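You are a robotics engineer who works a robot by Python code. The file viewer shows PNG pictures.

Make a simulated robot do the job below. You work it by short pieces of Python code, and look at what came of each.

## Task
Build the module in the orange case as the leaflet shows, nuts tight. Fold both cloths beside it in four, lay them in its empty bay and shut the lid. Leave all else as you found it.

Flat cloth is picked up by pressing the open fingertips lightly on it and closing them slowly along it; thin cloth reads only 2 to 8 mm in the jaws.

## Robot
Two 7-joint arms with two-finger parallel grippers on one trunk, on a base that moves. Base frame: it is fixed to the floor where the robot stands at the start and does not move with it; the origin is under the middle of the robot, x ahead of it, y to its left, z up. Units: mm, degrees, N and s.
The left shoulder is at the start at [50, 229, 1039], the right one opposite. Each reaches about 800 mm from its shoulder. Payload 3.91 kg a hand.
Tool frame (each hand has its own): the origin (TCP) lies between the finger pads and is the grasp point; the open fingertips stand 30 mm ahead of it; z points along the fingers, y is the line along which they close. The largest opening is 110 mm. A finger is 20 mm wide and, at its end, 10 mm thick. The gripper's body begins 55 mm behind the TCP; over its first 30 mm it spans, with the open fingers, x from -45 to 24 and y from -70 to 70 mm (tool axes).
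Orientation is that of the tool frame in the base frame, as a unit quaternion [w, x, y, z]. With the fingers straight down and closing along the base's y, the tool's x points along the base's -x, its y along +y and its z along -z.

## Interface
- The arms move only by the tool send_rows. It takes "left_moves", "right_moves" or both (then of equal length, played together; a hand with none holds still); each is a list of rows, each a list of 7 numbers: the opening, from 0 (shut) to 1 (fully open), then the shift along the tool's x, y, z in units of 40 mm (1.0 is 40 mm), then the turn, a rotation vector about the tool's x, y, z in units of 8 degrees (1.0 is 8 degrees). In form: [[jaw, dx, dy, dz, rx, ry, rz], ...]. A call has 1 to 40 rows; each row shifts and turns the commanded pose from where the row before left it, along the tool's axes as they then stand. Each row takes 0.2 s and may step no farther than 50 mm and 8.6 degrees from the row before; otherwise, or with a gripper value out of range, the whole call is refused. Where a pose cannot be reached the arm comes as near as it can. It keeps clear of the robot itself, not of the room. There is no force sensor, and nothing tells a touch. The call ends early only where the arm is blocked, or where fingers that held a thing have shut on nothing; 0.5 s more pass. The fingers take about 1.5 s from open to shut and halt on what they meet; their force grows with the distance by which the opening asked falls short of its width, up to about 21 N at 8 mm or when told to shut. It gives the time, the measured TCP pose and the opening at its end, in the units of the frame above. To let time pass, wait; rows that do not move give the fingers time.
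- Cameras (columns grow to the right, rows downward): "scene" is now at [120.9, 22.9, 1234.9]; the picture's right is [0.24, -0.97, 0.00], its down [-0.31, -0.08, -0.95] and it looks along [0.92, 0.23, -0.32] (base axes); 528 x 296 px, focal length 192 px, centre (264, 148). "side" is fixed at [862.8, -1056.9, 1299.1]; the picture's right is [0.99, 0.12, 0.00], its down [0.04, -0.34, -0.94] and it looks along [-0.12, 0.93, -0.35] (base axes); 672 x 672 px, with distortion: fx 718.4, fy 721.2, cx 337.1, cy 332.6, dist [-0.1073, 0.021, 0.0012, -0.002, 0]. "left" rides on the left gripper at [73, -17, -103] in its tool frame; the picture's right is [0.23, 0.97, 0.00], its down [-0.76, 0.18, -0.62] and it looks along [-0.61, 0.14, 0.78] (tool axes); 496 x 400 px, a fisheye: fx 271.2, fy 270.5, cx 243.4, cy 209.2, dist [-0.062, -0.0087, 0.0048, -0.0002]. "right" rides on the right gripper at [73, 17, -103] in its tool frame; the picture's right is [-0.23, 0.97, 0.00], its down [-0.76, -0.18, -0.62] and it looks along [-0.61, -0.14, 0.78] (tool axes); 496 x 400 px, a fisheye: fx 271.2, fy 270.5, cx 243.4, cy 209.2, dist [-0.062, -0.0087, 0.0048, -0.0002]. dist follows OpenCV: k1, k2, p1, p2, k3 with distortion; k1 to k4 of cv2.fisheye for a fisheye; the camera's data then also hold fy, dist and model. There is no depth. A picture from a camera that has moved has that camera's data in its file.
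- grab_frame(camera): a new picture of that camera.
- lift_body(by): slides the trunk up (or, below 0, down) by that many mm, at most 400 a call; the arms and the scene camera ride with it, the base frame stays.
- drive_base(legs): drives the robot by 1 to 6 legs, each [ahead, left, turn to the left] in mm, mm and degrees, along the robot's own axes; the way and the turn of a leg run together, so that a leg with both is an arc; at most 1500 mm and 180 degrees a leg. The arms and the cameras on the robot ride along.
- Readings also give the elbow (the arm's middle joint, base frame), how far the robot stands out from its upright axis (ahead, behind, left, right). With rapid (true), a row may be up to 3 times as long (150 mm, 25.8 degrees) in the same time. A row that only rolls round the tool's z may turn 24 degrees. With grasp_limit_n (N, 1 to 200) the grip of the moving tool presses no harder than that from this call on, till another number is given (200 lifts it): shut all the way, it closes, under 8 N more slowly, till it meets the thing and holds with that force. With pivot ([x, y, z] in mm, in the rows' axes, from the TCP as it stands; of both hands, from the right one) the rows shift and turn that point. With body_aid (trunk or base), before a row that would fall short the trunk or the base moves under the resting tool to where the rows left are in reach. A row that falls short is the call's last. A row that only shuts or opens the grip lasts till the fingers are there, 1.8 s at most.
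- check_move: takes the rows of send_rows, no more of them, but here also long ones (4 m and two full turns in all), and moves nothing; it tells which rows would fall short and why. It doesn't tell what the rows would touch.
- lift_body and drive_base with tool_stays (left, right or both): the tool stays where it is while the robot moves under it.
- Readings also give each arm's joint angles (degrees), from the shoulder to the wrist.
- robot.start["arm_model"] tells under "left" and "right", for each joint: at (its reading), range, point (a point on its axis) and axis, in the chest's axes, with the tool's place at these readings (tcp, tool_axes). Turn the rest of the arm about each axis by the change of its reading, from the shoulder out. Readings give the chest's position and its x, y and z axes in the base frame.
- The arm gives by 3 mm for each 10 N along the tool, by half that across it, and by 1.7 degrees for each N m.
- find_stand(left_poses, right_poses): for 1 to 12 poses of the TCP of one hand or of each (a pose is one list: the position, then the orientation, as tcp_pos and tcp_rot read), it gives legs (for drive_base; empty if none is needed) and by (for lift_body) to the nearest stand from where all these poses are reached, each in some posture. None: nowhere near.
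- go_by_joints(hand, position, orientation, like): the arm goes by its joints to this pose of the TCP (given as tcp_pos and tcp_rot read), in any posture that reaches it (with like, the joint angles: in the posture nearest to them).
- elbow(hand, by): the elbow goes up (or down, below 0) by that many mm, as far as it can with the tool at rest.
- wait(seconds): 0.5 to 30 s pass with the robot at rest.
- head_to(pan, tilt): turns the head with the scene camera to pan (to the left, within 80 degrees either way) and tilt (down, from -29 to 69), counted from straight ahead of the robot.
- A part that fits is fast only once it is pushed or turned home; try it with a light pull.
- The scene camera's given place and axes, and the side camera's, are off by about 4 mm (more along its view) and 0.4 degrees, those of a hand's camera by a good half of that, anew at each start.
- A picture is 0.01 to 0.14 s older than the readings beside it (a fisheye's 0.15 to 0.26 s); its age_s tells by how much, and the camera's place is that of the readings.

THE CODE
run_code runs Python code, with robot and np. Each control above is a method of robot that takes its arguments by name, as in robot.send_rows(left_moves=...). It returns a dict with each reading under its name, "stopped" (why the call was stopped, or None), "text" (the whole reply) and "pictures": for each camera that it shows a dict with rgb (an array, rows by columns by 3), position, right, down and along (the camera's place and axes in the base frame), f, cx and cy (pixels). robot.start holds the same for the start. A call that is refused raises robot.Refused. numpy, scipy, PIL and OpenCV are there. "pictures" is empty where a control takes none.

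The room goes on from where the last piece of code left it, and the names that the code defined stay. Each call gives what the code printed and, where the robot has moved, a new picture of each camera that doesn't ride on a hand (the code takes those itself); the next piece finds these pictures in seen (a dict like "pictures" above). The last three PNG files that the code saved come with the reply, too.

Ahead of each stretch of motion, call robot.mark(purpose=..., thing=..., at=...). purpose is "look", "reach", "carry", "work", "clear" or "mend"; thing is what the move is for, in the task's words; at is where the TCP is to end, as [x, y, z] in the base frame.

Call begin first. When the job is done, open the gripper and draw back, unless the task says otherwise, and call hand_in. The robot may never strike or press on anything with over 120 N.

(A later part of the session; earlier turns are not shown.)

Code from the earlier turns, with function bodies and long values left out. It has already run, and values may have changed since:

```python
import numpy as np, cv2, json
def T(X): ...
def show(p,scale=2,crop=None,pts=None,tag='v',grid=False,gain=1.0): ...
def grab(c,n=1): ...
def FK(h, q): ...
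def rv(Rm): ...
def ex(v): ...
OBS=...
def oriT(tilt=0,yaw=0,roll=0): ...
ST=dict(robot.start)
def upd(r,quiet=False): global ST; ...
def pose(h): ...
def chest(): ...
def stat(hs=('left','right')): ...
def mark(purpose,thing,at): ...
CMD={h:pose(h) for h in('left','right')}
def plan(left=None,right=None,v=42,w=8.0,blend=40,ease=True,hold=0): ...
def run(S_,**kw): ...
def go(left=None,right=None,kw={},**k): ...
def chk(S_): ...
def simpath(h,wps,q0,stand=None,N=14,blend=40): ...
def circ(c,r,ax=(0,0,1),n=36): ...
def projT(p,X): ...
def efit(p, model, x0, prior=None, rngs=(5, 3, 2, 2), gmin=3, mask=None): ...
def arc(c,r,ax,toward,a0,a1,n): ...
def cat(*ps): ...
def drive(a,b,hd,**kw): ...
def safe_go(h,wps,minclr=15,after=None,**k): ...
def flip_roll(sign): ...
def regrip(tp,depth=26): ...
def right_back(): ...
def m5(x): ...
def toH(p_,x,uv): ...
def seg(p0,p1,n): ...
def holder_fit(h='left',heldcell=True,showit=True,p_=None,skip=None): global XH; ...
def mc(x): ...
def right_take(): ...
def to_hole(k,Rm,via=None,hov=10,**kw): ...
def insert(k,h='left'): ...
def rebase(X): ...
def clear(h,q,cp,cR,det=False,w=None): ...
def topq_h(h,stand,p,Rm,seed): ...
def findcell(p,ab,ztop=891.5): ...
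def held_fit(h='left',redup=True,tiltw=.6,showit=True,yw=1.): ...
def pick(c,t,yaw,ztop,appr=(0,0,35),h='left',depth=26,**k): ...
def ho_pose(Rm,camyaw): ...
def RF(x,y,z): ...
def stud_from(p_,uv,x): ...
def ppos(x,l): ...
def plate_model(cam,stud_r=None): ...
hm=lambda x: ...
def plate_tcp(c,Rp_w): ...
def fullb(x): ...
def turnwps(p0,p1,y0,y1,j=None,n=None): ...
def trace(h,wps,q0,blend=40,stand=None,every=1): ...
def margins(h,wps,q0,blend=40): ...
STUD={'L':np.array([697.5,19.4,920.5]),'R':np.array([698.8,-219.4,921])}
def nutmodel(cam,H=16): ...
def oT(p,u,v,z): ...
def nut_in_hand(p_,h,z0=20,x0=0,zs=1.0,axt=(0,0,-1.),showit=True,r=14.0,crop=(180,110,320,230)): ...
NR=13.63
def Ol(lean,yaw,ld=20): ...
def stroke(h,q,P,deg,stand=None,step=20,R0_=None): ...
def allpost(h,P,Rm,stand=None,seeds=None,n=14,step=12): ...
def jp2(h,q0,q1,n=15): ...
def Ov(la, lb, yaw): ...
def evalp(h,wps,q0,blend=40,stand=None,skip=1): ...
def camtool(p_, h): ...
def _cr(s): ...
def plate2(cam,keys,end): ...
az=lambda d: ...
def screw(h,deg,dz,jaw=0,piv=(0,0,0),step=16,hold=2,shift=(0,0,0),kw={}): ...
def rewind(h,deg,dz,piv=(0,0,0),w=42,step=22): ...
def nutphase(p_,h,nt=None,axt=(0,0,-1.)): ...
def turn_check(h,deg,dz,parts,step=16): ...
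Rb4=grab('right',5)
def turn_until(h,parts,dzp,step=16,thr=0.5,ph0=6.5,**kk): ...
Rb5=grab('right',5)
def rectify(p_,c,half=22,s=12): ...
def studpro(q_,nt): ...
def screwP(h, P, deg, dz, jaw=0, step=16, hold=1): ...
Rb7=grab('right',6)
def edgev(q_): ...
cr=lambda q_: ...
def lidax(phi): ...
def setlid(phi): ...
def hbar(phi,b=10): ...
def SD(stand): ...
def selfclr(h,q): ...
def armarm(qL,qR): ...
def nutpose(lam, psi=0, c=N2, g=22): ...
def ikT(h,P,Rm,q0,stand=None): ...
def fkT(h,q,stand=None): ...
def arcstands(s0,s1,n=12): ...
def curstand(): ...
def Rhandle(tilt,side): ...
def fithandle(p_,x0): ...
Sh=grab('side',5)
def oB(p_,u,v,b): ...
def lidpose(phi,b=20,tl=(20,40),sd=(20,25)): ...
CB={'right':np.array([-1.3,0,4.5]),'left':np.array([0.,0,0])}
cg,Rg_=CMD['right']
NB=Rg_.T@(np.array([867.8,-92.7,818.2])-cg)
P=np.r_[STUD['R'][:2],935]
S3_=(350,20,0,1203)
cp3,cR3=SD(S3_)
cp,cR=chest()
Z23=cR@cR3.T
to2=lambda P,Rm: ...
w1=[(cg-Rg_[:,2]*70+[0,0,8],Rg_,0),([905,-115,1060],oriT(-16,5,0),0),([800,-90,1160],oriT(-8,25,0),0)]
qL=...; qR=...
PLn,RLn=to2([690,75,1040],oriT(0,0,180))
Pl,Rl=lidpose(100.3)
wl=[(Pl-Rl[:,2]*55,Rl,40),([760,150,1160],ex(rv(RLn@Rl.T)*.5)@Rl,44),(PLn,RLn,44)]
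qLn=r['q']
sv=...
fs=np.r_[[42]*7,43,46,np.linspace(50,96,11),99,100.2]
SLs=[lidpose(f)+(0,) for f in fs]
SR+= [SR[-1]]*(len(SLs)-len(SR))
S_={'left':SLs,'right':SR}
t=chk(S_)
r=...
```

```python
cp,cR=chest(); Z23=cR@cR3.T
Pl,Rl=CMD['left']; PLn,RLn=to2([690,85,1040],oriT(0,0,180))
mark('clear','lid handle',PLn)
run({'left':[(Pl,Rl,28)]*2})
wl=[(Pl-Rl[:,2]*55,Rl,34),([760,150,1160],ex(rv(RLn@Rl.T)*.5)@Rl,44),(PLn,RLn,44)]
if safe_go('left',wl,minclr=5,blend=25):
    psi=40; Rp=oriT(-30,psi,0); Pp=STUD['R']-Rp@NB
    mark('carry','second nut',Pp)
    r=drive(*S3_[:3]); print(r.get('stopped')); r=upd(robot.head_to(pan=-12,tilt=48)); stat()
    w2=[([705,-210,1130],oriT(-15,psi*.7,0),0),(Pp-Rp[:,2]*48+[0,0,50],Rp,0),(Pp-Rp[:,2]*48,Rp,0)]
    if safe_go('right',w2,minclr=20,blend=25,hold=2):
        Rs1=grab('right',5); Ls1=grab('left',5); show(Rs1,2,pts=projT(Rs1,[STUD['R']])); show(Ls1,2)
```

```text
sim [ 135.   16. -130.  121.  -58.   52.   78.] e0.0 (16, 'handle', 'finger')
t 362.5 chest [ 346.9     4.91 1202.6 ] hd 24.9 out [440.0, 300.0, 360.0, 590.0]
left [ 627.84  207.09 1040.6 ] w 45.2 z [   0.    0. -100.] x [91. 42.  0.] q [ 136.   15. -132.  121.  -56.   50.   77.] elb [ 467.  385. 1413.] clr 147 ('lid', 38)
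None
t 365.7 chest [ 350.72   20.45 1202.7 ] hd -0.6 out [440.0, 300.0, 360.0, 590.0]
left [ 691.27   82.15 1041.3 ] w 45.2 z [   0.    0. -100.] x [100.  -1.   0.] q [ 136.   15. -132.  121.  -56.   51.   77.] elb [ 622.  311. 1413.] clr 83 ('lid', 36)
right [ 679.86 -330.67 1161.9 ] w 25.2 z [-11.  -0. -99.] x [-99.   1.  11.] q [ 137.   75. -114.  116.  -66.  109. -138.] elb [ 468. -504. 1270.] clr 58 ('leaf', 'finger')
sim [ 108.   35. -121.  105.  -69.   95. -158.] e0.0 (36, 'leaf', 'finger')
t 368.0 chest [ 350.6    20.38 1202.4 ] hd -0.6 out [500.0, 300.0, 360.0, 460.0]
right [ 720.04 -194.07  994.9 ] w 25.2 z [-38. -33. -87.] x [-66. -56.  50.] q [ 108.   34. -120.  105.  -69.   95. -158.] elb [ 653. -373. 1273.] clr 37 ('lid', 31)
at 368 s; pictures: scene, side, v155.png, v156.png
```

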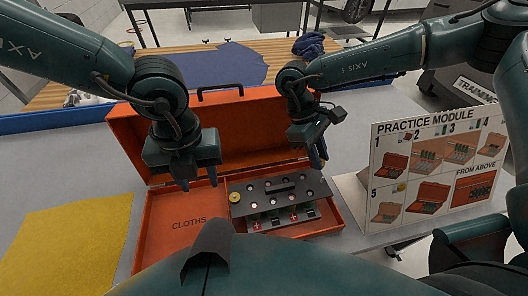

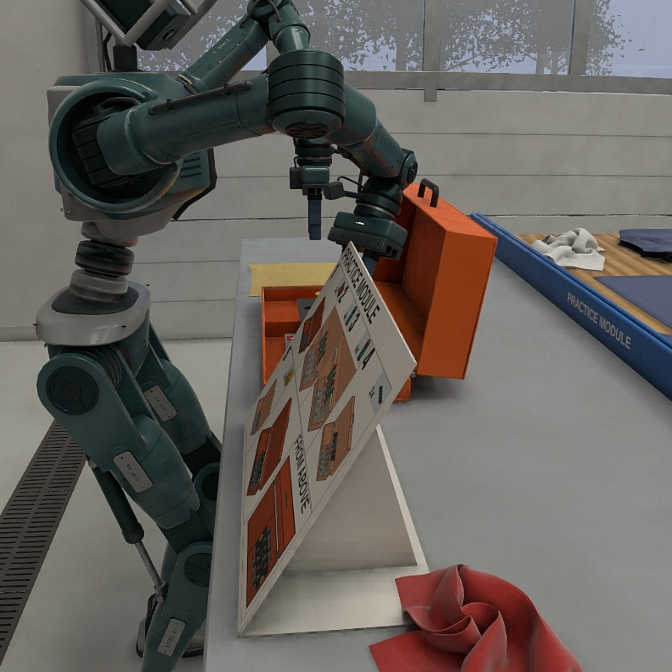

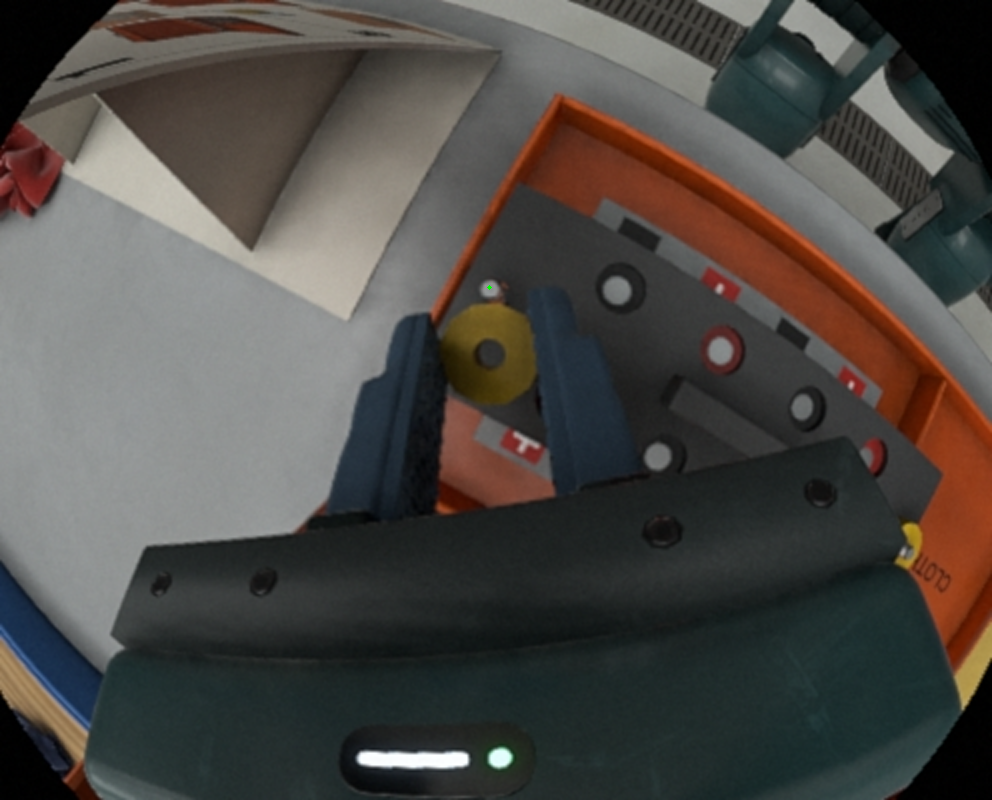

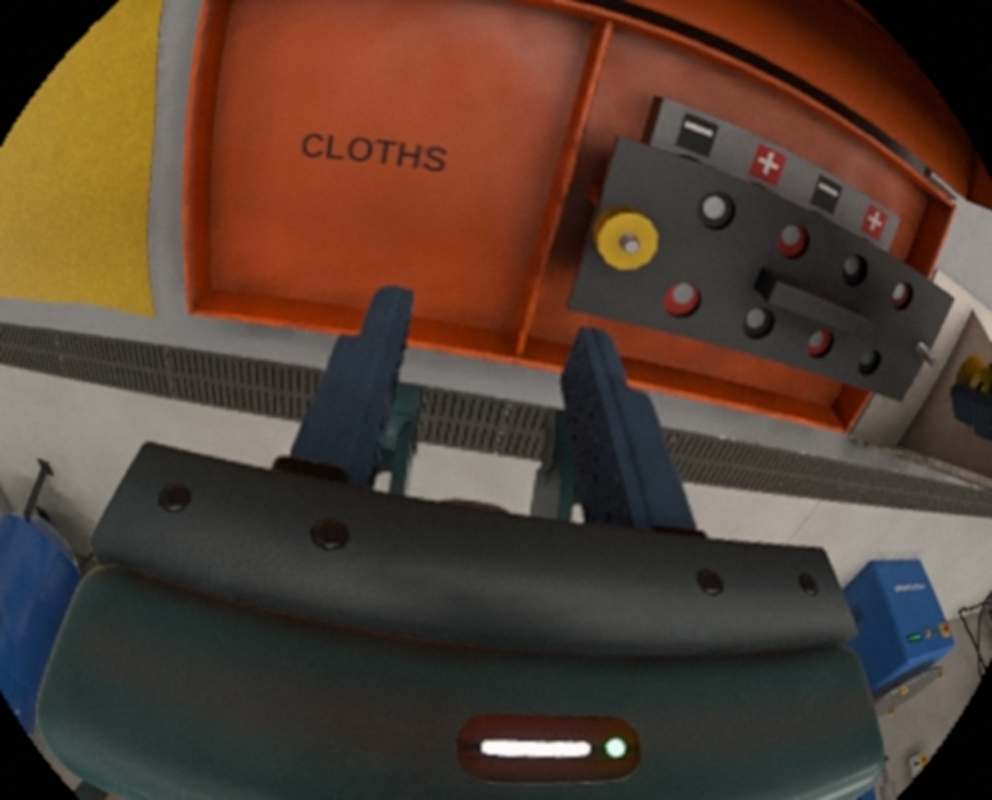

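```python
cam=T(Rs1['position']); Rc,pc=camtool(Rs1,'right'); up_=np.array([0,0,1.]); tw=cam+Rc[:,0]*500
def nm(x): return cat(arc(x[:3],13.63,up_,tw,135,225,10),arc(x[:3],13.63,up_,tw,-45,45,10))
xn,e,tg=efit(Rs1,nm,oT(Rs1,245,177,pc[2]-17),rngs=(4,3,2,1.5)); print('nut top',xn,e,'tool',(xn-pc)@Rc)
xh,e,tg=efit(Rs1,lambda x:arc(np.r_[x[:2],xn[2]-6],x[2],up_,tw,0,340,18),np.r_[xn[:2],4.0],rngs=(2,1.5)); print('hole',xh,e)
mp=plate2(cam,['B3','F4','F3'],-1); xp,e,tg=efit(Rs1,mp,np.array([695,-96.5,902,0,0,.5]),prior=lambda x:x[3:5]*3,rngs=(4,3,2,1.5)); print('plate',xp,e,ppos(xp,[0,-119.4,0]))
for z in(920,923,926):
    xs,e,tg=efit(Rs1,lambda x:arc(np.r_[x[:2],z],x[2],up_,tw,0,340,18),np.r_[oT(Rs1,245,144.5,z)[:2],3.1],rngs=(1.5,1)); print(z,xs,e,'shift',np.r_[xs[:2],z]-(xn-[0,0,13.4]))
show(Rs1,9,(205,125,285,210),pts=projT(Rs1,np.vstack([nm(xn)[0],circ(np.r_[xs[:2],z],xs[2],n=12)])),gain=1.4)
print(pose('right')[0],pc,CMD['right'][0])
```

```text
nut top [ 711.94 -199.11  978.56] 0.22 tool [-1.06  0.19 19.37]
hole [ 711.83 -199.18    3.79] 0.5
plate [693.04 -95.94 903.37   0.    -0.02   1.18] 0.52 [ 695.49 -215.31  903.36]
920 [ 695.54 -215.53    3.19] 0.08 shift [-16.39 -16.42 -45.16]
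923 [ 695.59 -215.11    3.14] 0.08 shift [-16.35 -16.   -42.16]
926 [ 695.64 -214.69    3.1 ] 0.08 shift [-16.3  -15.58 -39.16]
[ 720.04 -194.07  994.9 ] [ 718.75 -193.51  995.84] [ 720.59 -194.53  995.37]
at 368 s; pictures: v157.png
```

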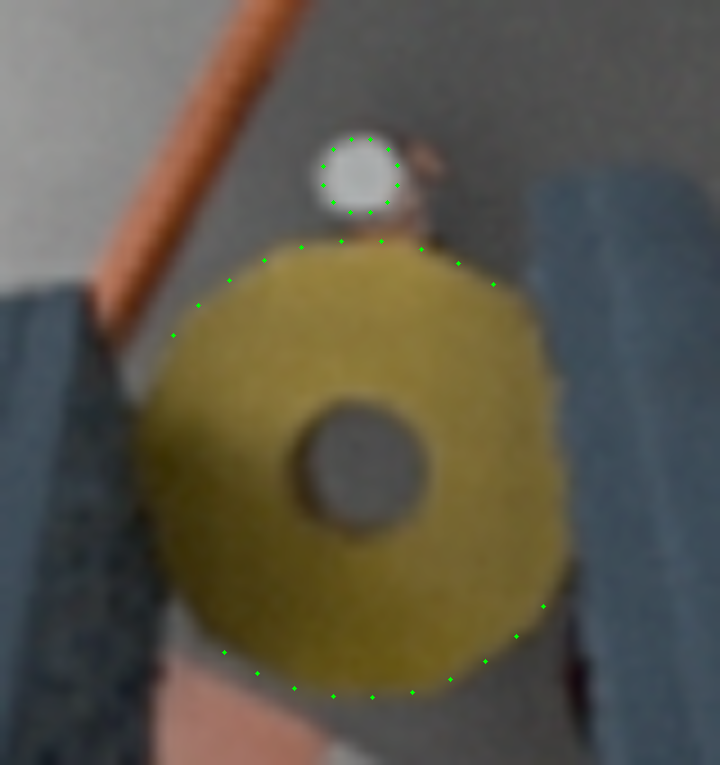

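```python
c0,R0=CMD['right']; t1=c0+[-16.35,-15.9,-38.5]
mark('carry','second nut',t1-[0,0,19])
go(right=[(t1+[0,0,9],R0,0),(t1,R0,0)],v=10,blend=6,hold=2)
Rs2=grab('right',6); cam=T(Rs2['position']); Rc,pc2=camtool(Rs2,'right'); print(pc2-pc)
xn2=pc2+Rc@np.array([-1.06,.19,19.37]); 
show(Rs2,14,(220,152,270,202),pts=projT(Rs2,circ(xn2-[0,0,16.4],3.1,n=12)),gain=1.3)
Ls2=grab('left',5); show(Ls2,8,(430,140,496,220),gain=1.4)
```

```text
[-15.83 -15.94 -38.31]
at 370 s; pictures: scene, side, v158.png, v159.png
```

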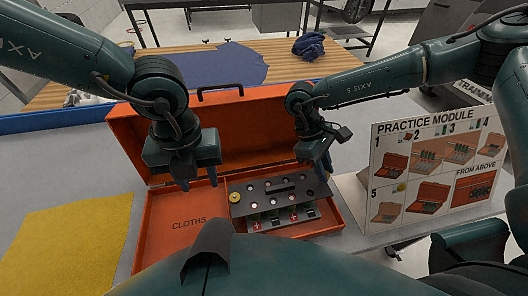

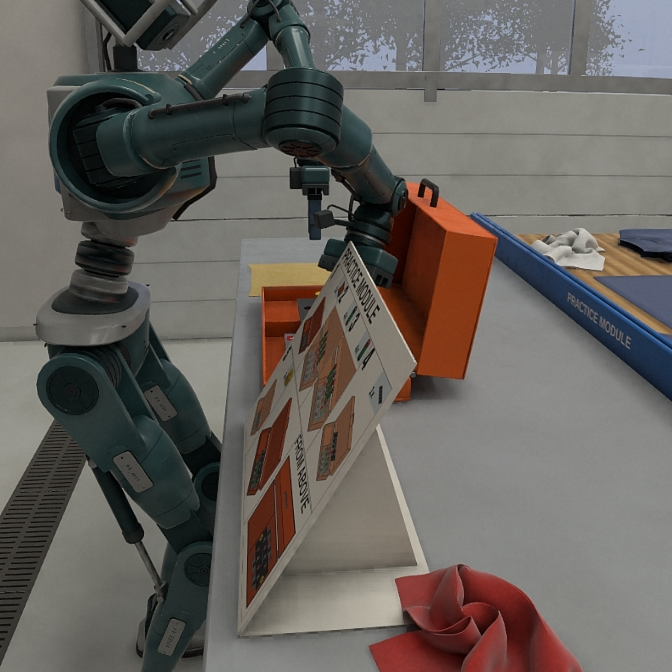

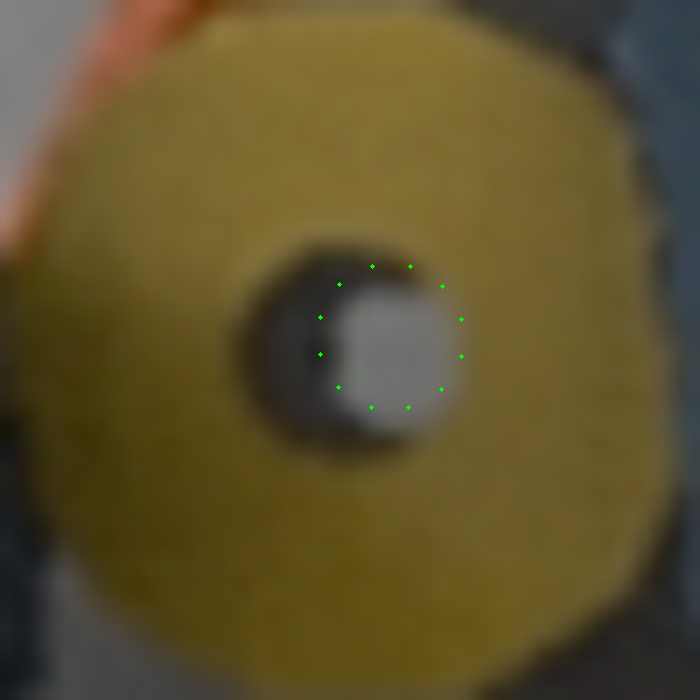

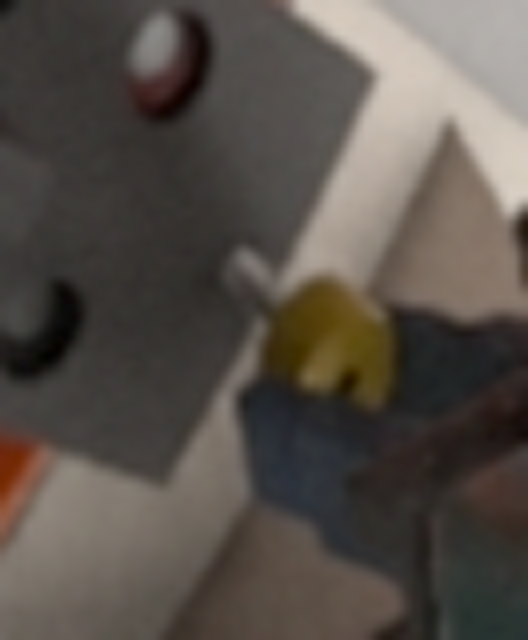

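```python
tgt=xn2-[0,0,16.4]; uv=projT(Rs2,tgt)[0]; d=oT(Rs2,uv[0]+1.15,uv[1]+1.65,tgt[2])-tgt; print(d)
c0,R0=CMD['right']; t1=c0+[d[0],d[1],-1]; t2=t1-[0,0,18]
go(right=[(t1,R0,0),(t2,R0,0)],v=3,blend=1,hold=2)
p,Rm=pose('right'); print(p,p-t2,ST['right_width'])
Rs3=grab('right',6); show(Rs3,8,(200,135,290,220),gain=1.3); Ls3=grab('left',5); show(Ls3,8,(430,140,496,220),gain=1.4)
```

```text
[0.53 1.07 0.  ]
right off by [-0.44  1.11  3.03] 0.1 deg
[ 704.33 -208.25  940.9 ] [-0.44  1.11  3.03] 25.2
at 372 s; pictures: scene, side, v160.png, v161.png
```

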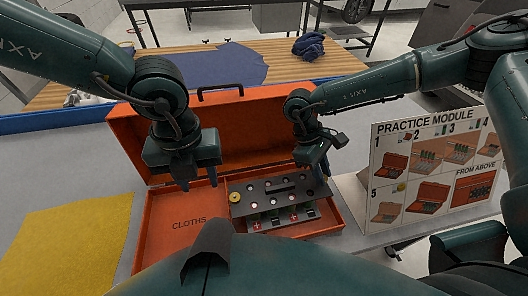

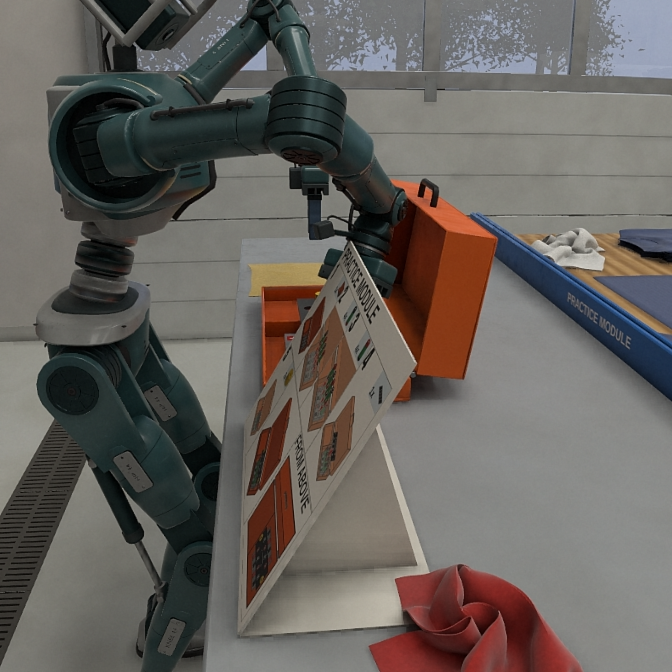

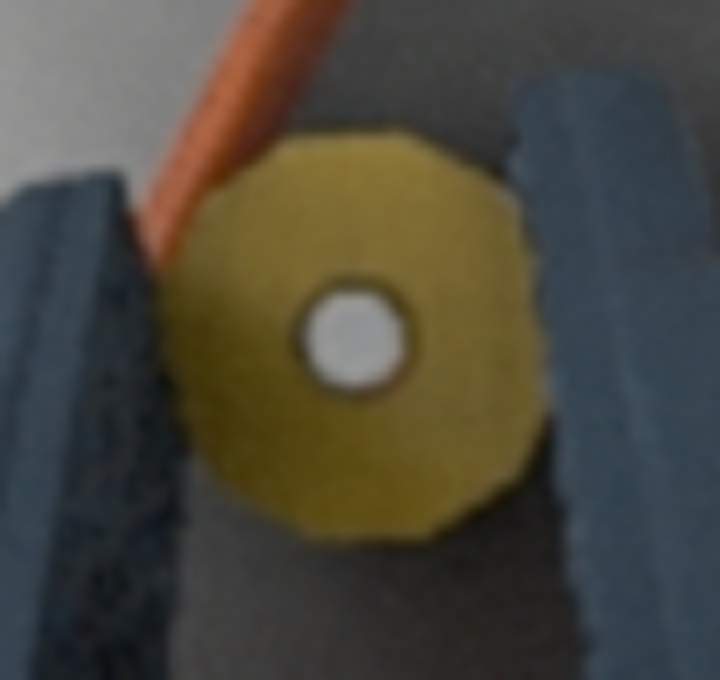

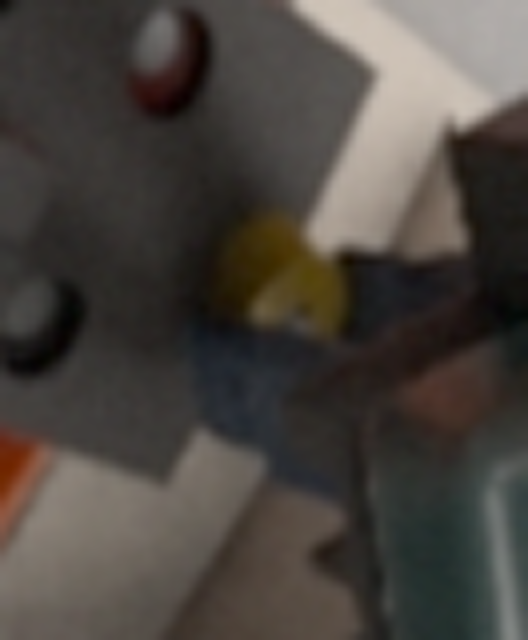

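```python
p,Rm=pose('right'); c0,R0=CMD['right']; ntop=p+Rm@(np.array([-1.06,.19,19.37])+CB['right'])-np.array([-.5,.5,0]); print(ntop)
Ru=oriT(0,228,180); Pu=np.r_[ntop[:2],ntop[2]+18.5]
mark('work','second nut',Pu)
run({'right':[(c0+[0,0,2.5],R0,42)]*2})
sv=dict(OBS); [OBS.pop(k) for k in('plate','studL','studR')]
ok=safe_go('right',[(Pu,Ru,42)],minclr=12,hold=2)
Q,em,cl=stroke('right',ST['right_joint angles'],Pu,270); print(Q[-1].round(),em,[round(c[0]) for c in cl]); OBS.update(sv)
Rs4=grab('right',6); print(nutphase(Rs4,'right'),studpro(Rs4,[1,0,15.5])); xn=nut_in_hand(Rs4,'right',z0=15.5,x0=1,zs=.05,r=NR,crop=(170,110,320,230))
```

```text
[ 697.14 -215.02  919.06]
sim [ 105.   58. -123.  127.  -96.   69. -161.] e0.0 (34, 'leaf', 13)
t 374.0 chest [ 350.62   20.47 1201.9 ] hd -0.6 out [440.0, 300.0, 360.0, 550.0]
right [ 696.07 -214.39  937.9 ] w 42.1 z [   0.    0. -100.] x [-67. -74.  -0.] q [ 105.   58. -124.  127.  -96.   69. -160.] elb [ 571. -465. 1238.] clr 34 ('leaf', 27)
[  98.   60. -115.  127.  -98.   73.  108.] 0.008048266656231968 [34, 22, 23, 28, 22, 26, 22, 29, 30, 21, 25, 20, 27, 20, 15]
{'c': array([-0.17, -0.34]), 'phase': 29.0, 'amp': 0.3} (array([ 1.83,  0.01, -0.01,  3.08]), 0.09, array([ 695.3 , -213.95,  923.1 ]))
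nut in tool [-0.09  0.59 14.85 13.63  2.87] 0.59
at 374 s; pictures: scene, side, v162.png
```

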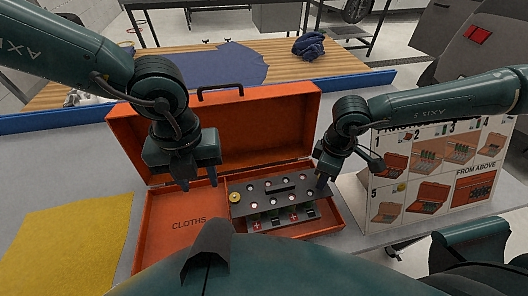

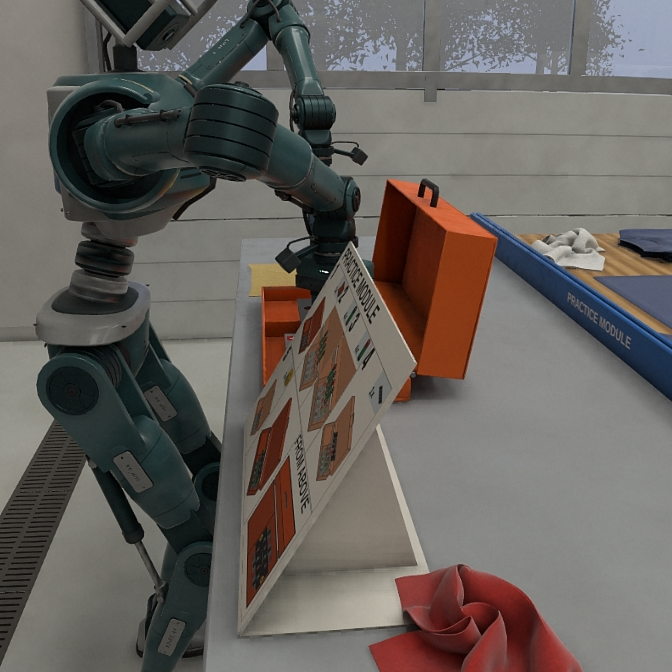

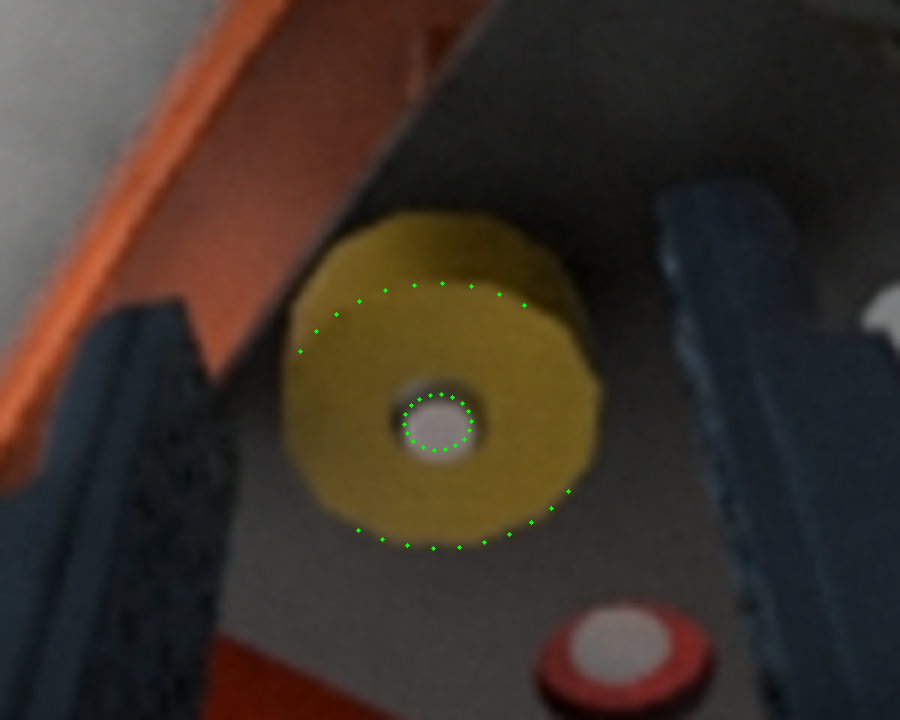

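```python
c0,R0=CMD['right']; c1=c0+R0@np.array([-.4,-.2,0])
run({'right':[(c1,R0,0)]*2}); print(ST['right_width'])
S_=screw('right',266,-.9,step=16,hold=1); 
for i,(P_,R_,j) in enumerate(S_['right']): S_['right'][i]=(P_-[0,0,min(i+1,3)/3*1.2],R_,j)
r=run(S_); stat(['right']); print(pose('right')[0]-CMD['right'][0])
Rs5=grab('right',6); print(nutphase(Rs5,'right'),studpro(Rs5,[1,0,15.5])); show(Rs5,6,(190,120,300,210),gain=1.4)
Ls5=grab('left',5); show(Ls5,2)
```

```text
26.3
right off by [0.29 1.5  0.84] 0.5 deg
t 379.1 chest [ 350.9    20.82 1201.2 ] hd -0.6 out [440.0, 300.0, 360.0, 550.0]
right [ 697.84 -213.35  936.3 ] w 25.2 z [   0.   -0. -100.] x [ 78. -62.   1.] q [  98.   60. -115.  127.  -98.   73.  106.] elb [ 568. -468. 1217.] clr 17 ('plate', 'finger')
[0.29 1.5  0.84]
{'c': array([ 1.06, -0.09]), 'phase': 5.1, 'amp': 0.21} (array([2.79, 0.  , 0.  , 3.1 ]), 0.03, array([ 698.21, -213.63,  921.52]))
at 379 s; pictures: scene, side, v163.png, v164.png
```

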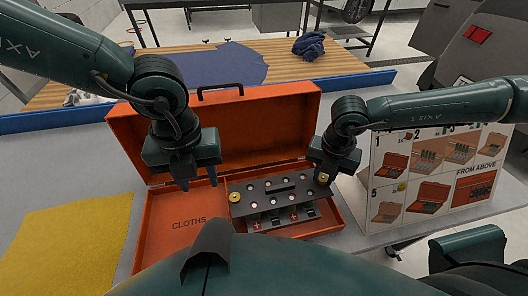

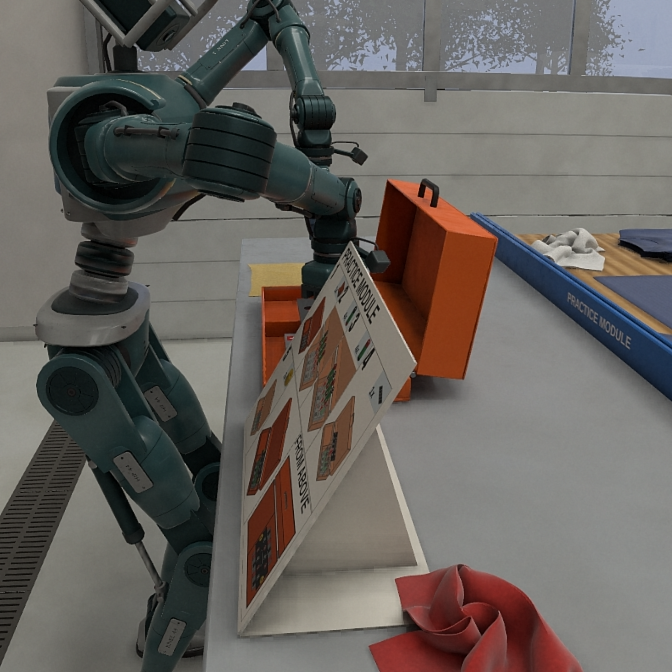

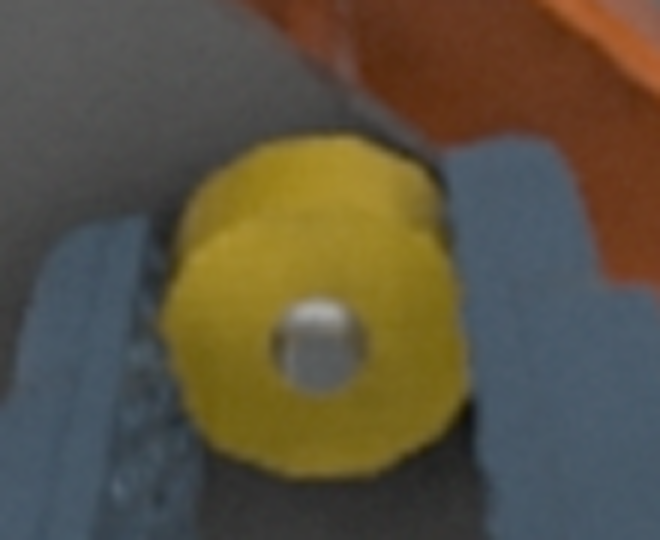

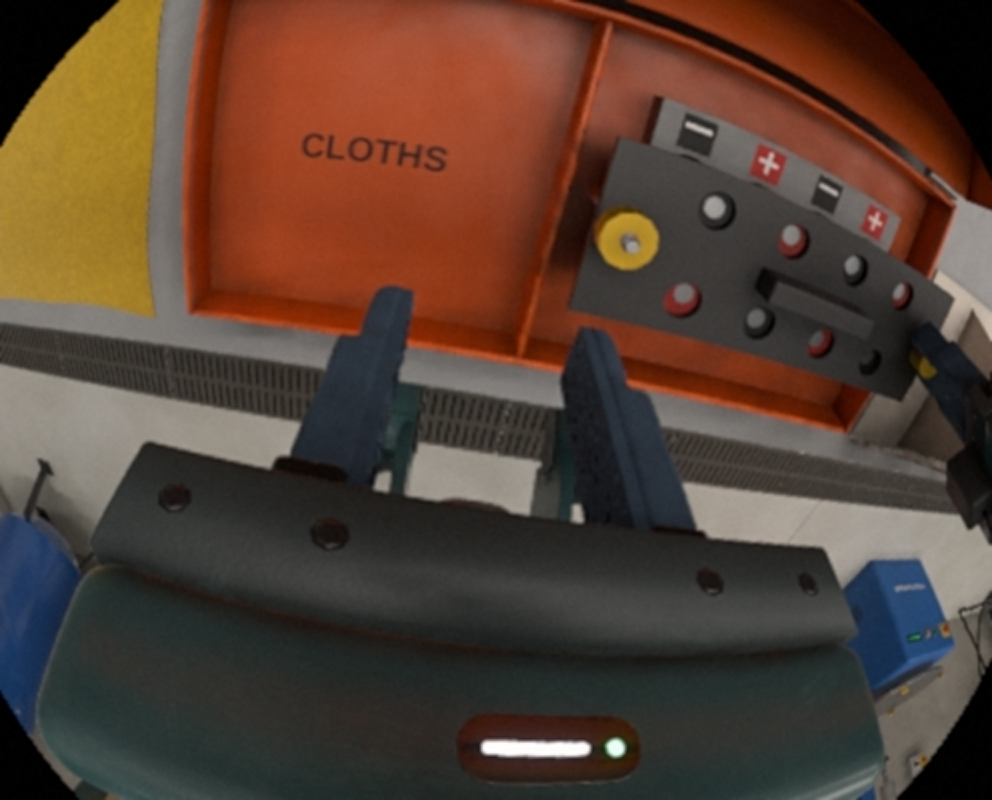

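```python
def rewind(h,deg,shift=(0,0,0),w=40,step=22):
    c0,R0=CMD[h]
    run({h:[(c0,R0,w)]*2})
    run(screw(h,-deg,0,jaw=w,step=step,hold=0,shift=shift))
    run({h:[(CMD[h][0],CMD[h][1],0)]*2})
mark('work','second nut',CMD['right'][0]-[0,0,4])
for i in range(4):
    rewind('right',268,shift=(.6,.4,0.3) if i==0 else (0,0,0))
    r=run(screw('right',268,-.93,step=16,hold=1)); p,Rm=pose('right')
    q_=grab('right',5); ph=nutphase(q_,'right'); sp=studpro(q_,np.r_[ph['c'],15.5])
    print(i,'lag',(p-CMD['right'][0]).round(1),np.degrees(rv(Rm@CMD['right'][1].T)).round(2),ST['right_width'],ph,sp[0][0],sp[1],r.get('stopped'))
    if r.get('stopped') or abs(ph['c'][0]-1)>3: break
show(q_,6,(190,120,300,210),gain=1.4); stat(['right'])
```

```text
right off by [-0.85  0.51 -1.16] 0.3 deg
0 lag [ 0.3  0.8 -0.9] [-0.05 -0.1  -0.02] 25.2 {'c': array([-0.47, -0.3 ]), 'phase': 9.7, 'amp': 0.22} 4.03 0.03 None
right off by [-0.47  0.83 -2.13] 0.2 deg
right off by [-0.49  0.74 -2.03] 0.3 deg
right off by [-0.55  0.95 -2.13] 0.3 deg
right off by [ 0.13  1.21 -1.7 ] 0.4 deg
1 lag [ 0.1  1.2 -1.7] [-0.21  0.1   0.32] 25.4 {'c': array([-0.36, -0.46]), 'phase': 9.1, 'amp': 0.24} 4.92 0.07 None
right off by [ 0.13 -0.12 -1.7 ] 0.3 deg
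right off by [-0.34  0.5  -1.8 ] 0.4 deg
right off by [-0.43  1.03 -1.8 ] 0.5 deg
right off by [-0.33  1.01 -0.67] 0.9 deg
2 lag [-0.3  1.  -0.7] [0.05 0.1  0.9 ] 25.4 {'c': array([ 0.65, -0.28]), 'phase': 11.0, 'amp': 0.17} 5.23 0.02 None
right off by [-0.17  1.28 -0.77] 0.4 deg
right off by [-0.26  1.3  -0.87] 0.5 deg
right off by [-0.63  1.49  0.06] 1.7 deg
3 lag [-0.6  1.5  0.1] [-0.05  0.15  1.73] 25.4 {'c': array([ 1.86, -0.2 ]), 'phase': 6.5, 'amp': 0.2} 6.64 0.04 None
t 415.4 chest [ 349.74   20.67 1202.1 ] hd -0.6 out [440.0, 300.0, 360.0, 550.0]
right [ 697.52 -212.97  932.1 ] w 25.4 z [  -0.   -0. -100.] x [ 81. -59.  -0.] q [  97.   59. -115.  126.  -98.   72.  103.] elb [ 569. -468. 1215.] clr 12 ('plate', 'finger')
at 415 s; pictures: scene, side, v165.png
```

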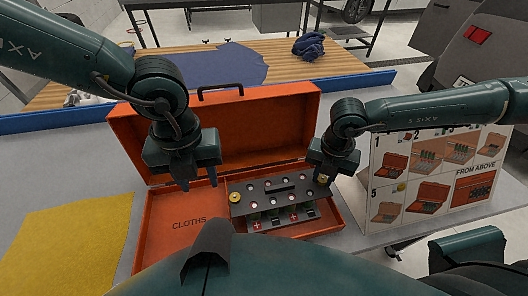

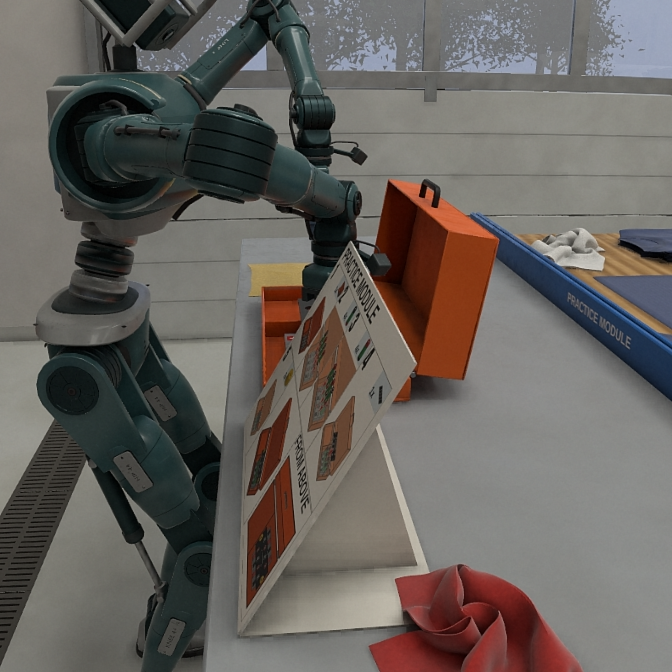

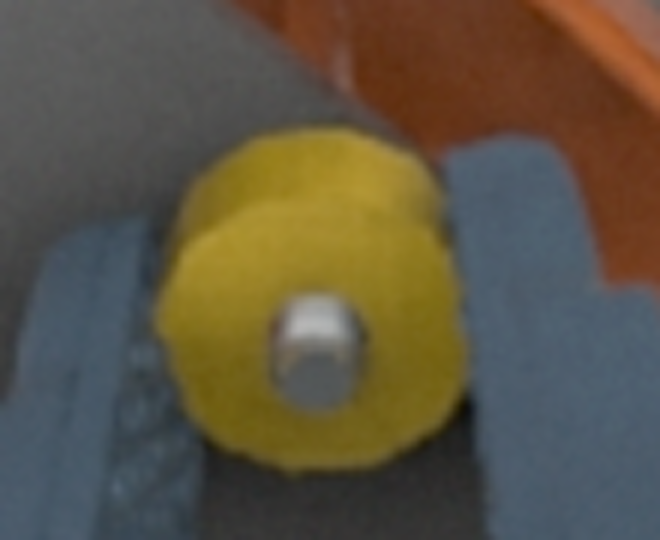

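```python
S3p=grab('side',6); H3=grab('scene',6); L3=grab('left',6)
d=np.abs(S3p['rgb'].astype(int)-Sh['rgb']).clip(0,60)*4
show({'rgb':d.astype(np.uint8)},1.5,(200,150,530,672))
show(H3,6,(290,95,420,215))
cr=lambda q_:q_['rgb'][30:230,270:496]
show({'rgb':np.hstack([cr(Ls5),cr(L3)])},2.5,gain=1.3)
print(ST['right_joint angles'], ST['right_width'])
```

```text
[97.1, 59.3, -115.4, 126.4, -98.5, 72.5, 103.3] 25.4
at 415 s; pictures: v166.png, v167.png, v168.png
```

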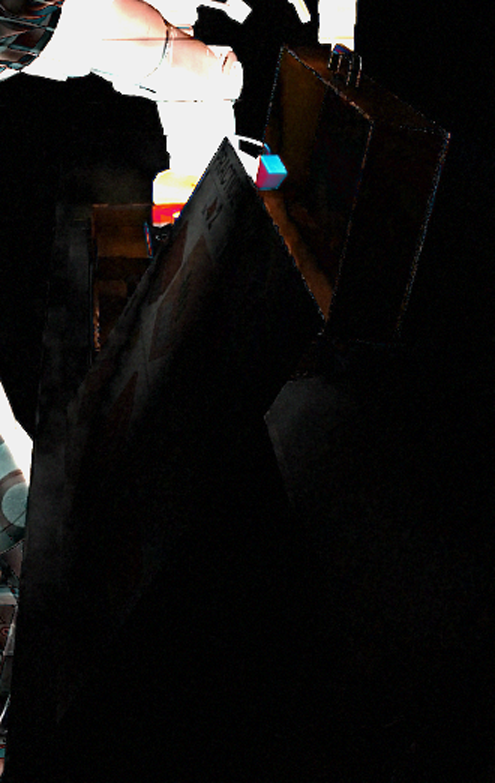

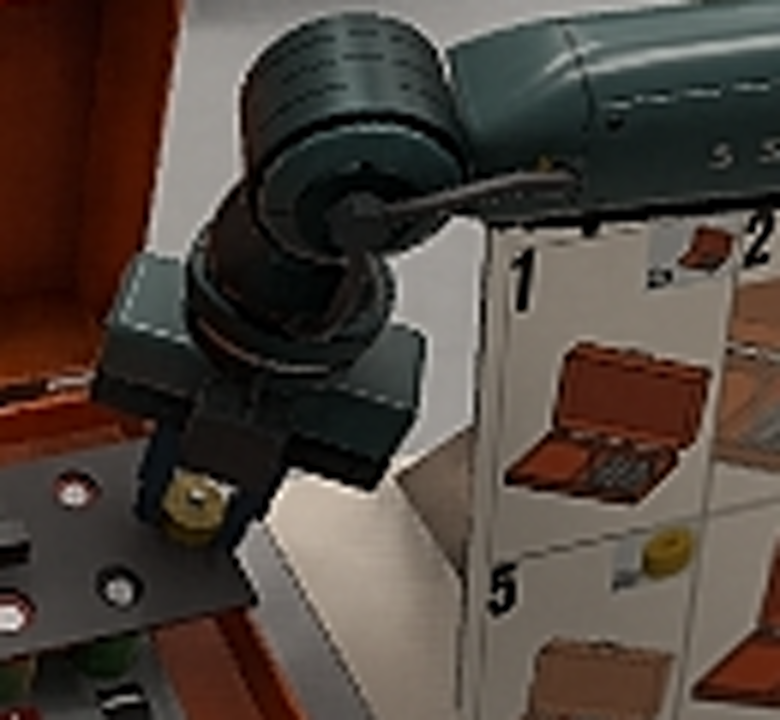

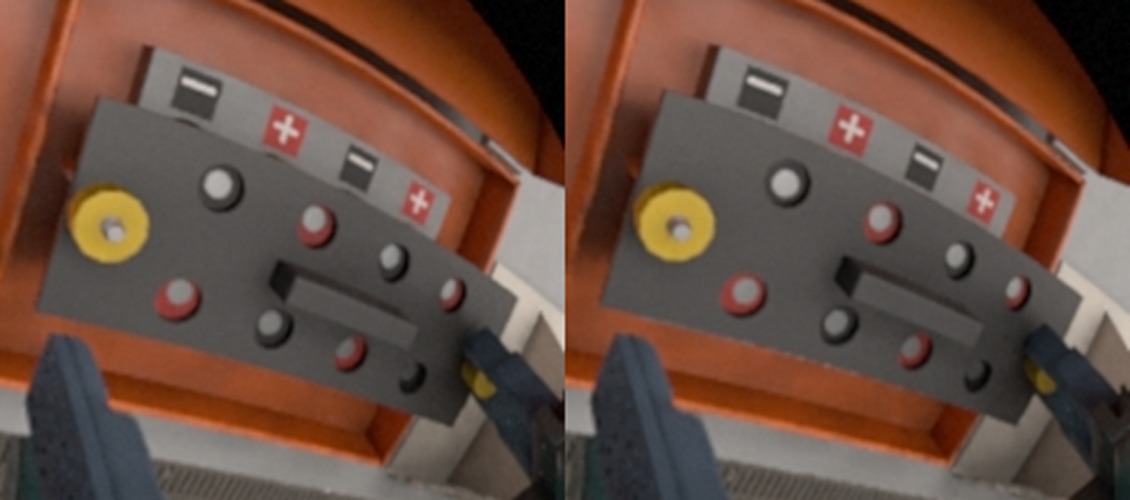

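```python
def probe(h,deg,step=7,nt=(1,0,15.5)):
    r=run(screw(h,deg,0,step=step,hold=0)); p,Rm=pose(h); lag=np.degrees(rv(Rm@CMD[h][1].T))[2]
    q_=grab(h,5); ph=nutphase(q_,h,nt=np.array(nt,float)); print(' turn',deg,'lag',round(lag,2),(p-CMD[h][0]).round(1),ST[h+'_width'],ph,r.get('stopped')); return q_,ph,lag
mark('work','second nut',CMD['right'][0])
rewind('right',122,shift=(0,0,-.5))
q0_=grab('right',5); ph0=nutphase(q0_,'right'); print(ph0,studpro(q0_,np.r_[ph0['c'],15.5])[0], ST['right_width'])
q1_,ph1,l1=probe('right',40); print(studpro(q1_,np.r_[ph1['c'],15.5])[0])
show({'rgb':np.hstack([x['rgb'][125:210,195:295] for x in(q0_,q1_)])},6,gain=1.4)
```

```text
right off by [1.18 3.13 0.06] 0.8 deg
right off by [-1.05  3.73  0.56] 0.9 deg
right off by [-0.32  1.52  0.46] 0.6 deg
{'c': array([ 0.82, -0.05]), 'phase': 4.4, 'amp': 0.27} [ 6.86  0.03 -0.01  3.09] 26.5
right off by [-0.43  1.03  0.56] 1.1 deg
 turn 40 lag 1.07 [-0.4  1.   0.6] 26.3 {'c': array([ 1.38, -0.02]), 'phase': 2.0, 'amp': 0.16} None
[ 5.41  0.02 -0.03  3.09]
at 421 s; pictures: scene, side, v169.png
```

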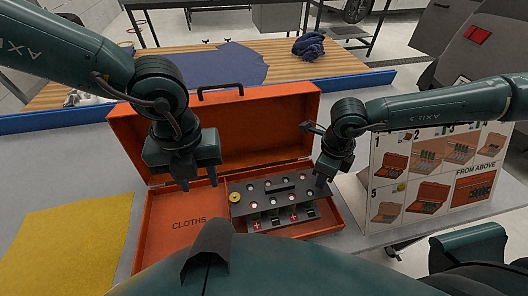

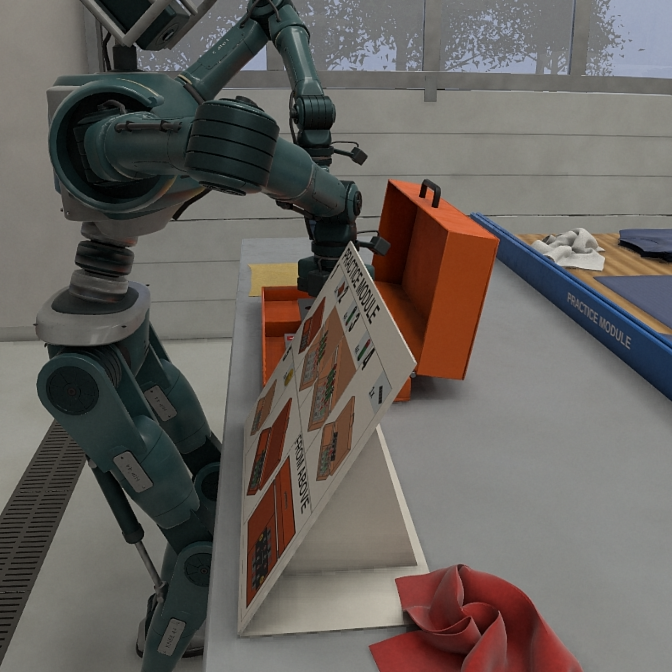

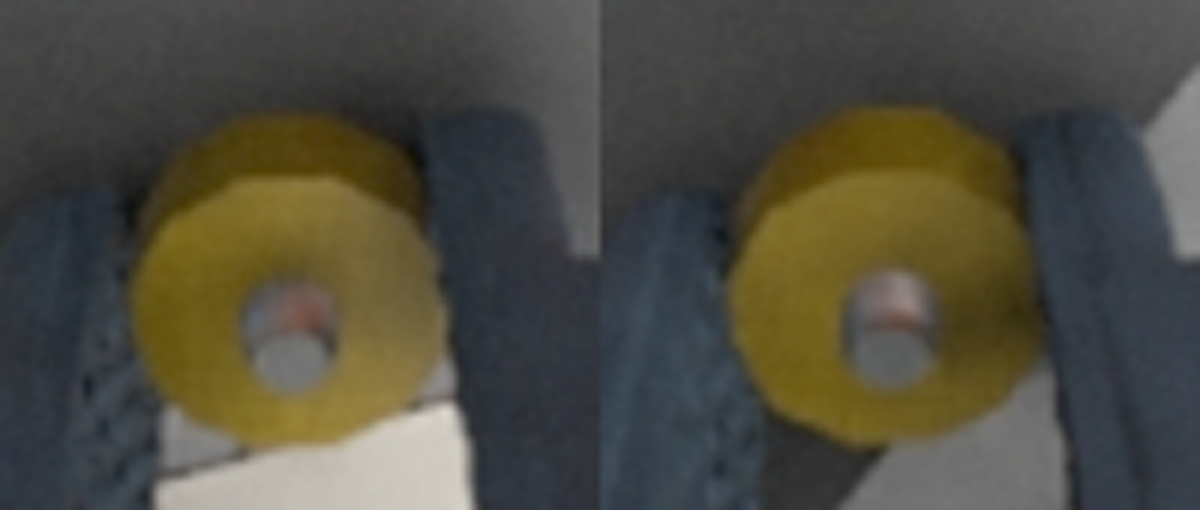

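```python
prev=ph1['phase']; Qs=[q1_]
for d in (40,40):
    q_,ph,l=probe('right',d,nt=np.r_[ph1['c'],15.5]); Qs.append(q_); dp=(ph['phase']-prev+15)%30-15; prev=ph['phase']; ph1=ph
    if abs(dp)>6: break
show({'rgb':np.hstack([x['rgb'][120:210,195:295] for x in Qs])},4,gain=1.4); print(ST['right_joint angles'])
```

```text
right off by [-0.62  1.07  0.46] 1.4 deg
 turn 40 lag 1.33 [-0.6  1.1  0.5] 26.1 {'c': array([ 1.61, -0.11]), 'phase': 0.4, 'amp': 0.28} None
right off by [-0.01  1.04  0.46] 1.5 deg
 turn 40 lag 1.49 [-0.   1.   0.5] 26.6 {'c': array([ 0.99, -0.08]), 'phase': 2.3, 'amp': 0.21} None
[97.0, 59.2, -115.3, 126.4, -98.9, 72.5, 101.7]
at 424 s; pictures: scene, side, v170.png
```

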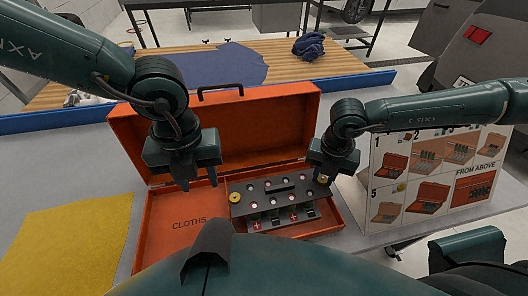

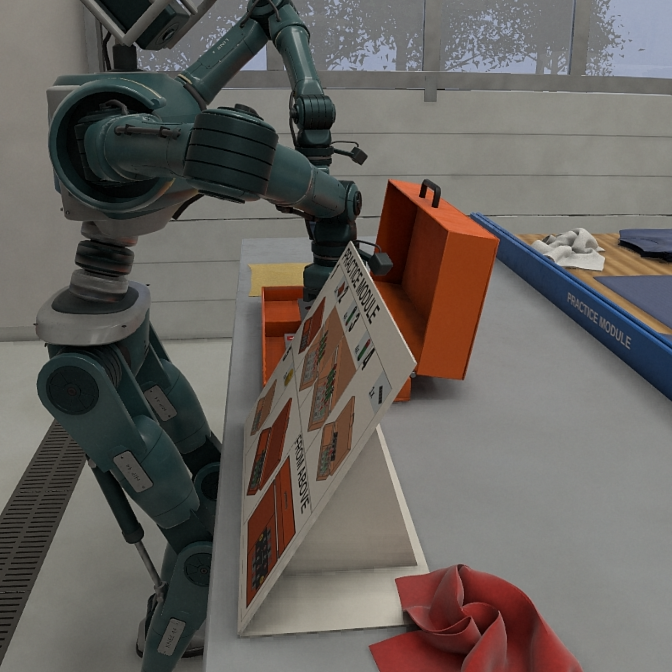

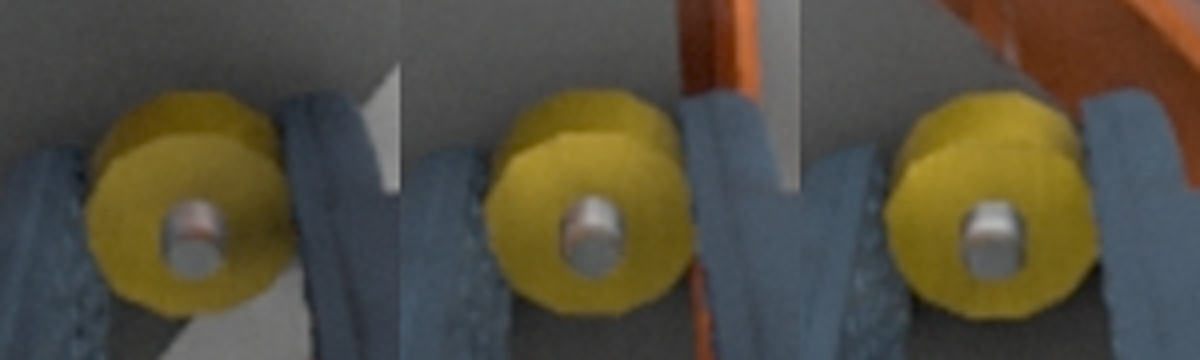

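```python
def studpro2(q_,c2,h='right',h0=7.2):
    Rm,p=camtool(q_,h); c=p+Rm@np.r_[c2,15.5]; cam=T(q_['position'])
    x,e,tg=efit(q_,lambda x:arc(c+[x[1],x[2],x[0]],x[3],[0,0,1],cam,110,250,14),[h0,0,0,3.2],prior=lambda x:np.r_[x[1:3]*6,(x[3]-3.1)*10],rngs=(1.2,1))
    return round(x[0],2),e
print([studpro2(q_,nutphase(q_,'right')['c']) for q_ in [Rb4,Rb5,Rb7,q0_]+Qs])
rewind('right',225,shift=(0,0,-.8))
q_=grab('right',5); ph1=nutphase(q_,'right'); print(ph1,studpro2(q_,ph1['c'])); prev=ph1['phase']; Qs=[q_]
for d in (45,45,45,45,45):
    q_,ph,l=probe('right',d,nt=np.r_[ph1['c'],15.5]); Qs.append(q_); dp=(ph['phase']-prev+15)%30-15; prev=ph['phase']; ph1=ph; print('   ',studpro2(q_,ph['c']))
    if abs(dp)>8 or l>3: break
show({'rgb':np.hstack([x['rgb'][125:210,205:285] for x in Qs])},3,gain=1.4); print(ST['right_joint angles'])
```

```text
[(np.float64(7.03), 0.05), (np.float64(6.66), 0.11), (np.float64(7.83), 0.09), (np.float64(6.98), 0.05), (np.float64(7.07), 0.08), (np.float64(7.17), 0.04), (np.float64(6.9), 0.11)]
right off by [1.88 3.07 1.06] 1.0 deg
right off by [2.36 2.45 0.96] 0.9 deg
right off by [1.63 1.49 1.06] 0.9 deg
{'c': array([3.27, 0.05]), 'phase': 24.2, 'amp': 0.21} (np.float64(7.23), 0.07)
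right off by [-0.33  1.01  1.26] 1.5 deg
 turn 45 lag 1.49 [-0.3  1.   1.3] 25.4 {'c': array([ 1.22, -0.03]), 'phase': 24.3, 'amp': 0.31} None
    (np.float64(7.15), 0.07)
right off by [ 0.26 -1.38  1.16] 1.6 deg
 turn 45 lag 1.53 [ 0.3 -1.4  1.2] 26.5 {'c': array([3.92, 0.  ]), 'phase': 26.4, 'amp': 0.15} None
    (np.float64(7.13), 0.12)
right off by [-2.02 -1.48  1.16] 1.6 deg
 turn 45 lag 1.51 [-2.  -1.5  1.2] 27.4 {'c': array([ 4.6, -0.1]), 'phase': 2.2, 'amp': 0.31} None
    (np.float64(7.38), 0.09)
right off by [-3.03  0.39  0.96] 1.8 deg
 turn 45 lag 1.7 [-3.   0.4  1. ] 27.2 {'c': array([ 4.28, -0.03]), 'phase': 12.3, 'amp': 0.35} None
    (np.float64(7.33), 0.05)
[96.8, 59.5, -115.6, 126.3, -98.5, 72.2, 56.1]
at 436 s; pictures: scene, side, v171.png
```

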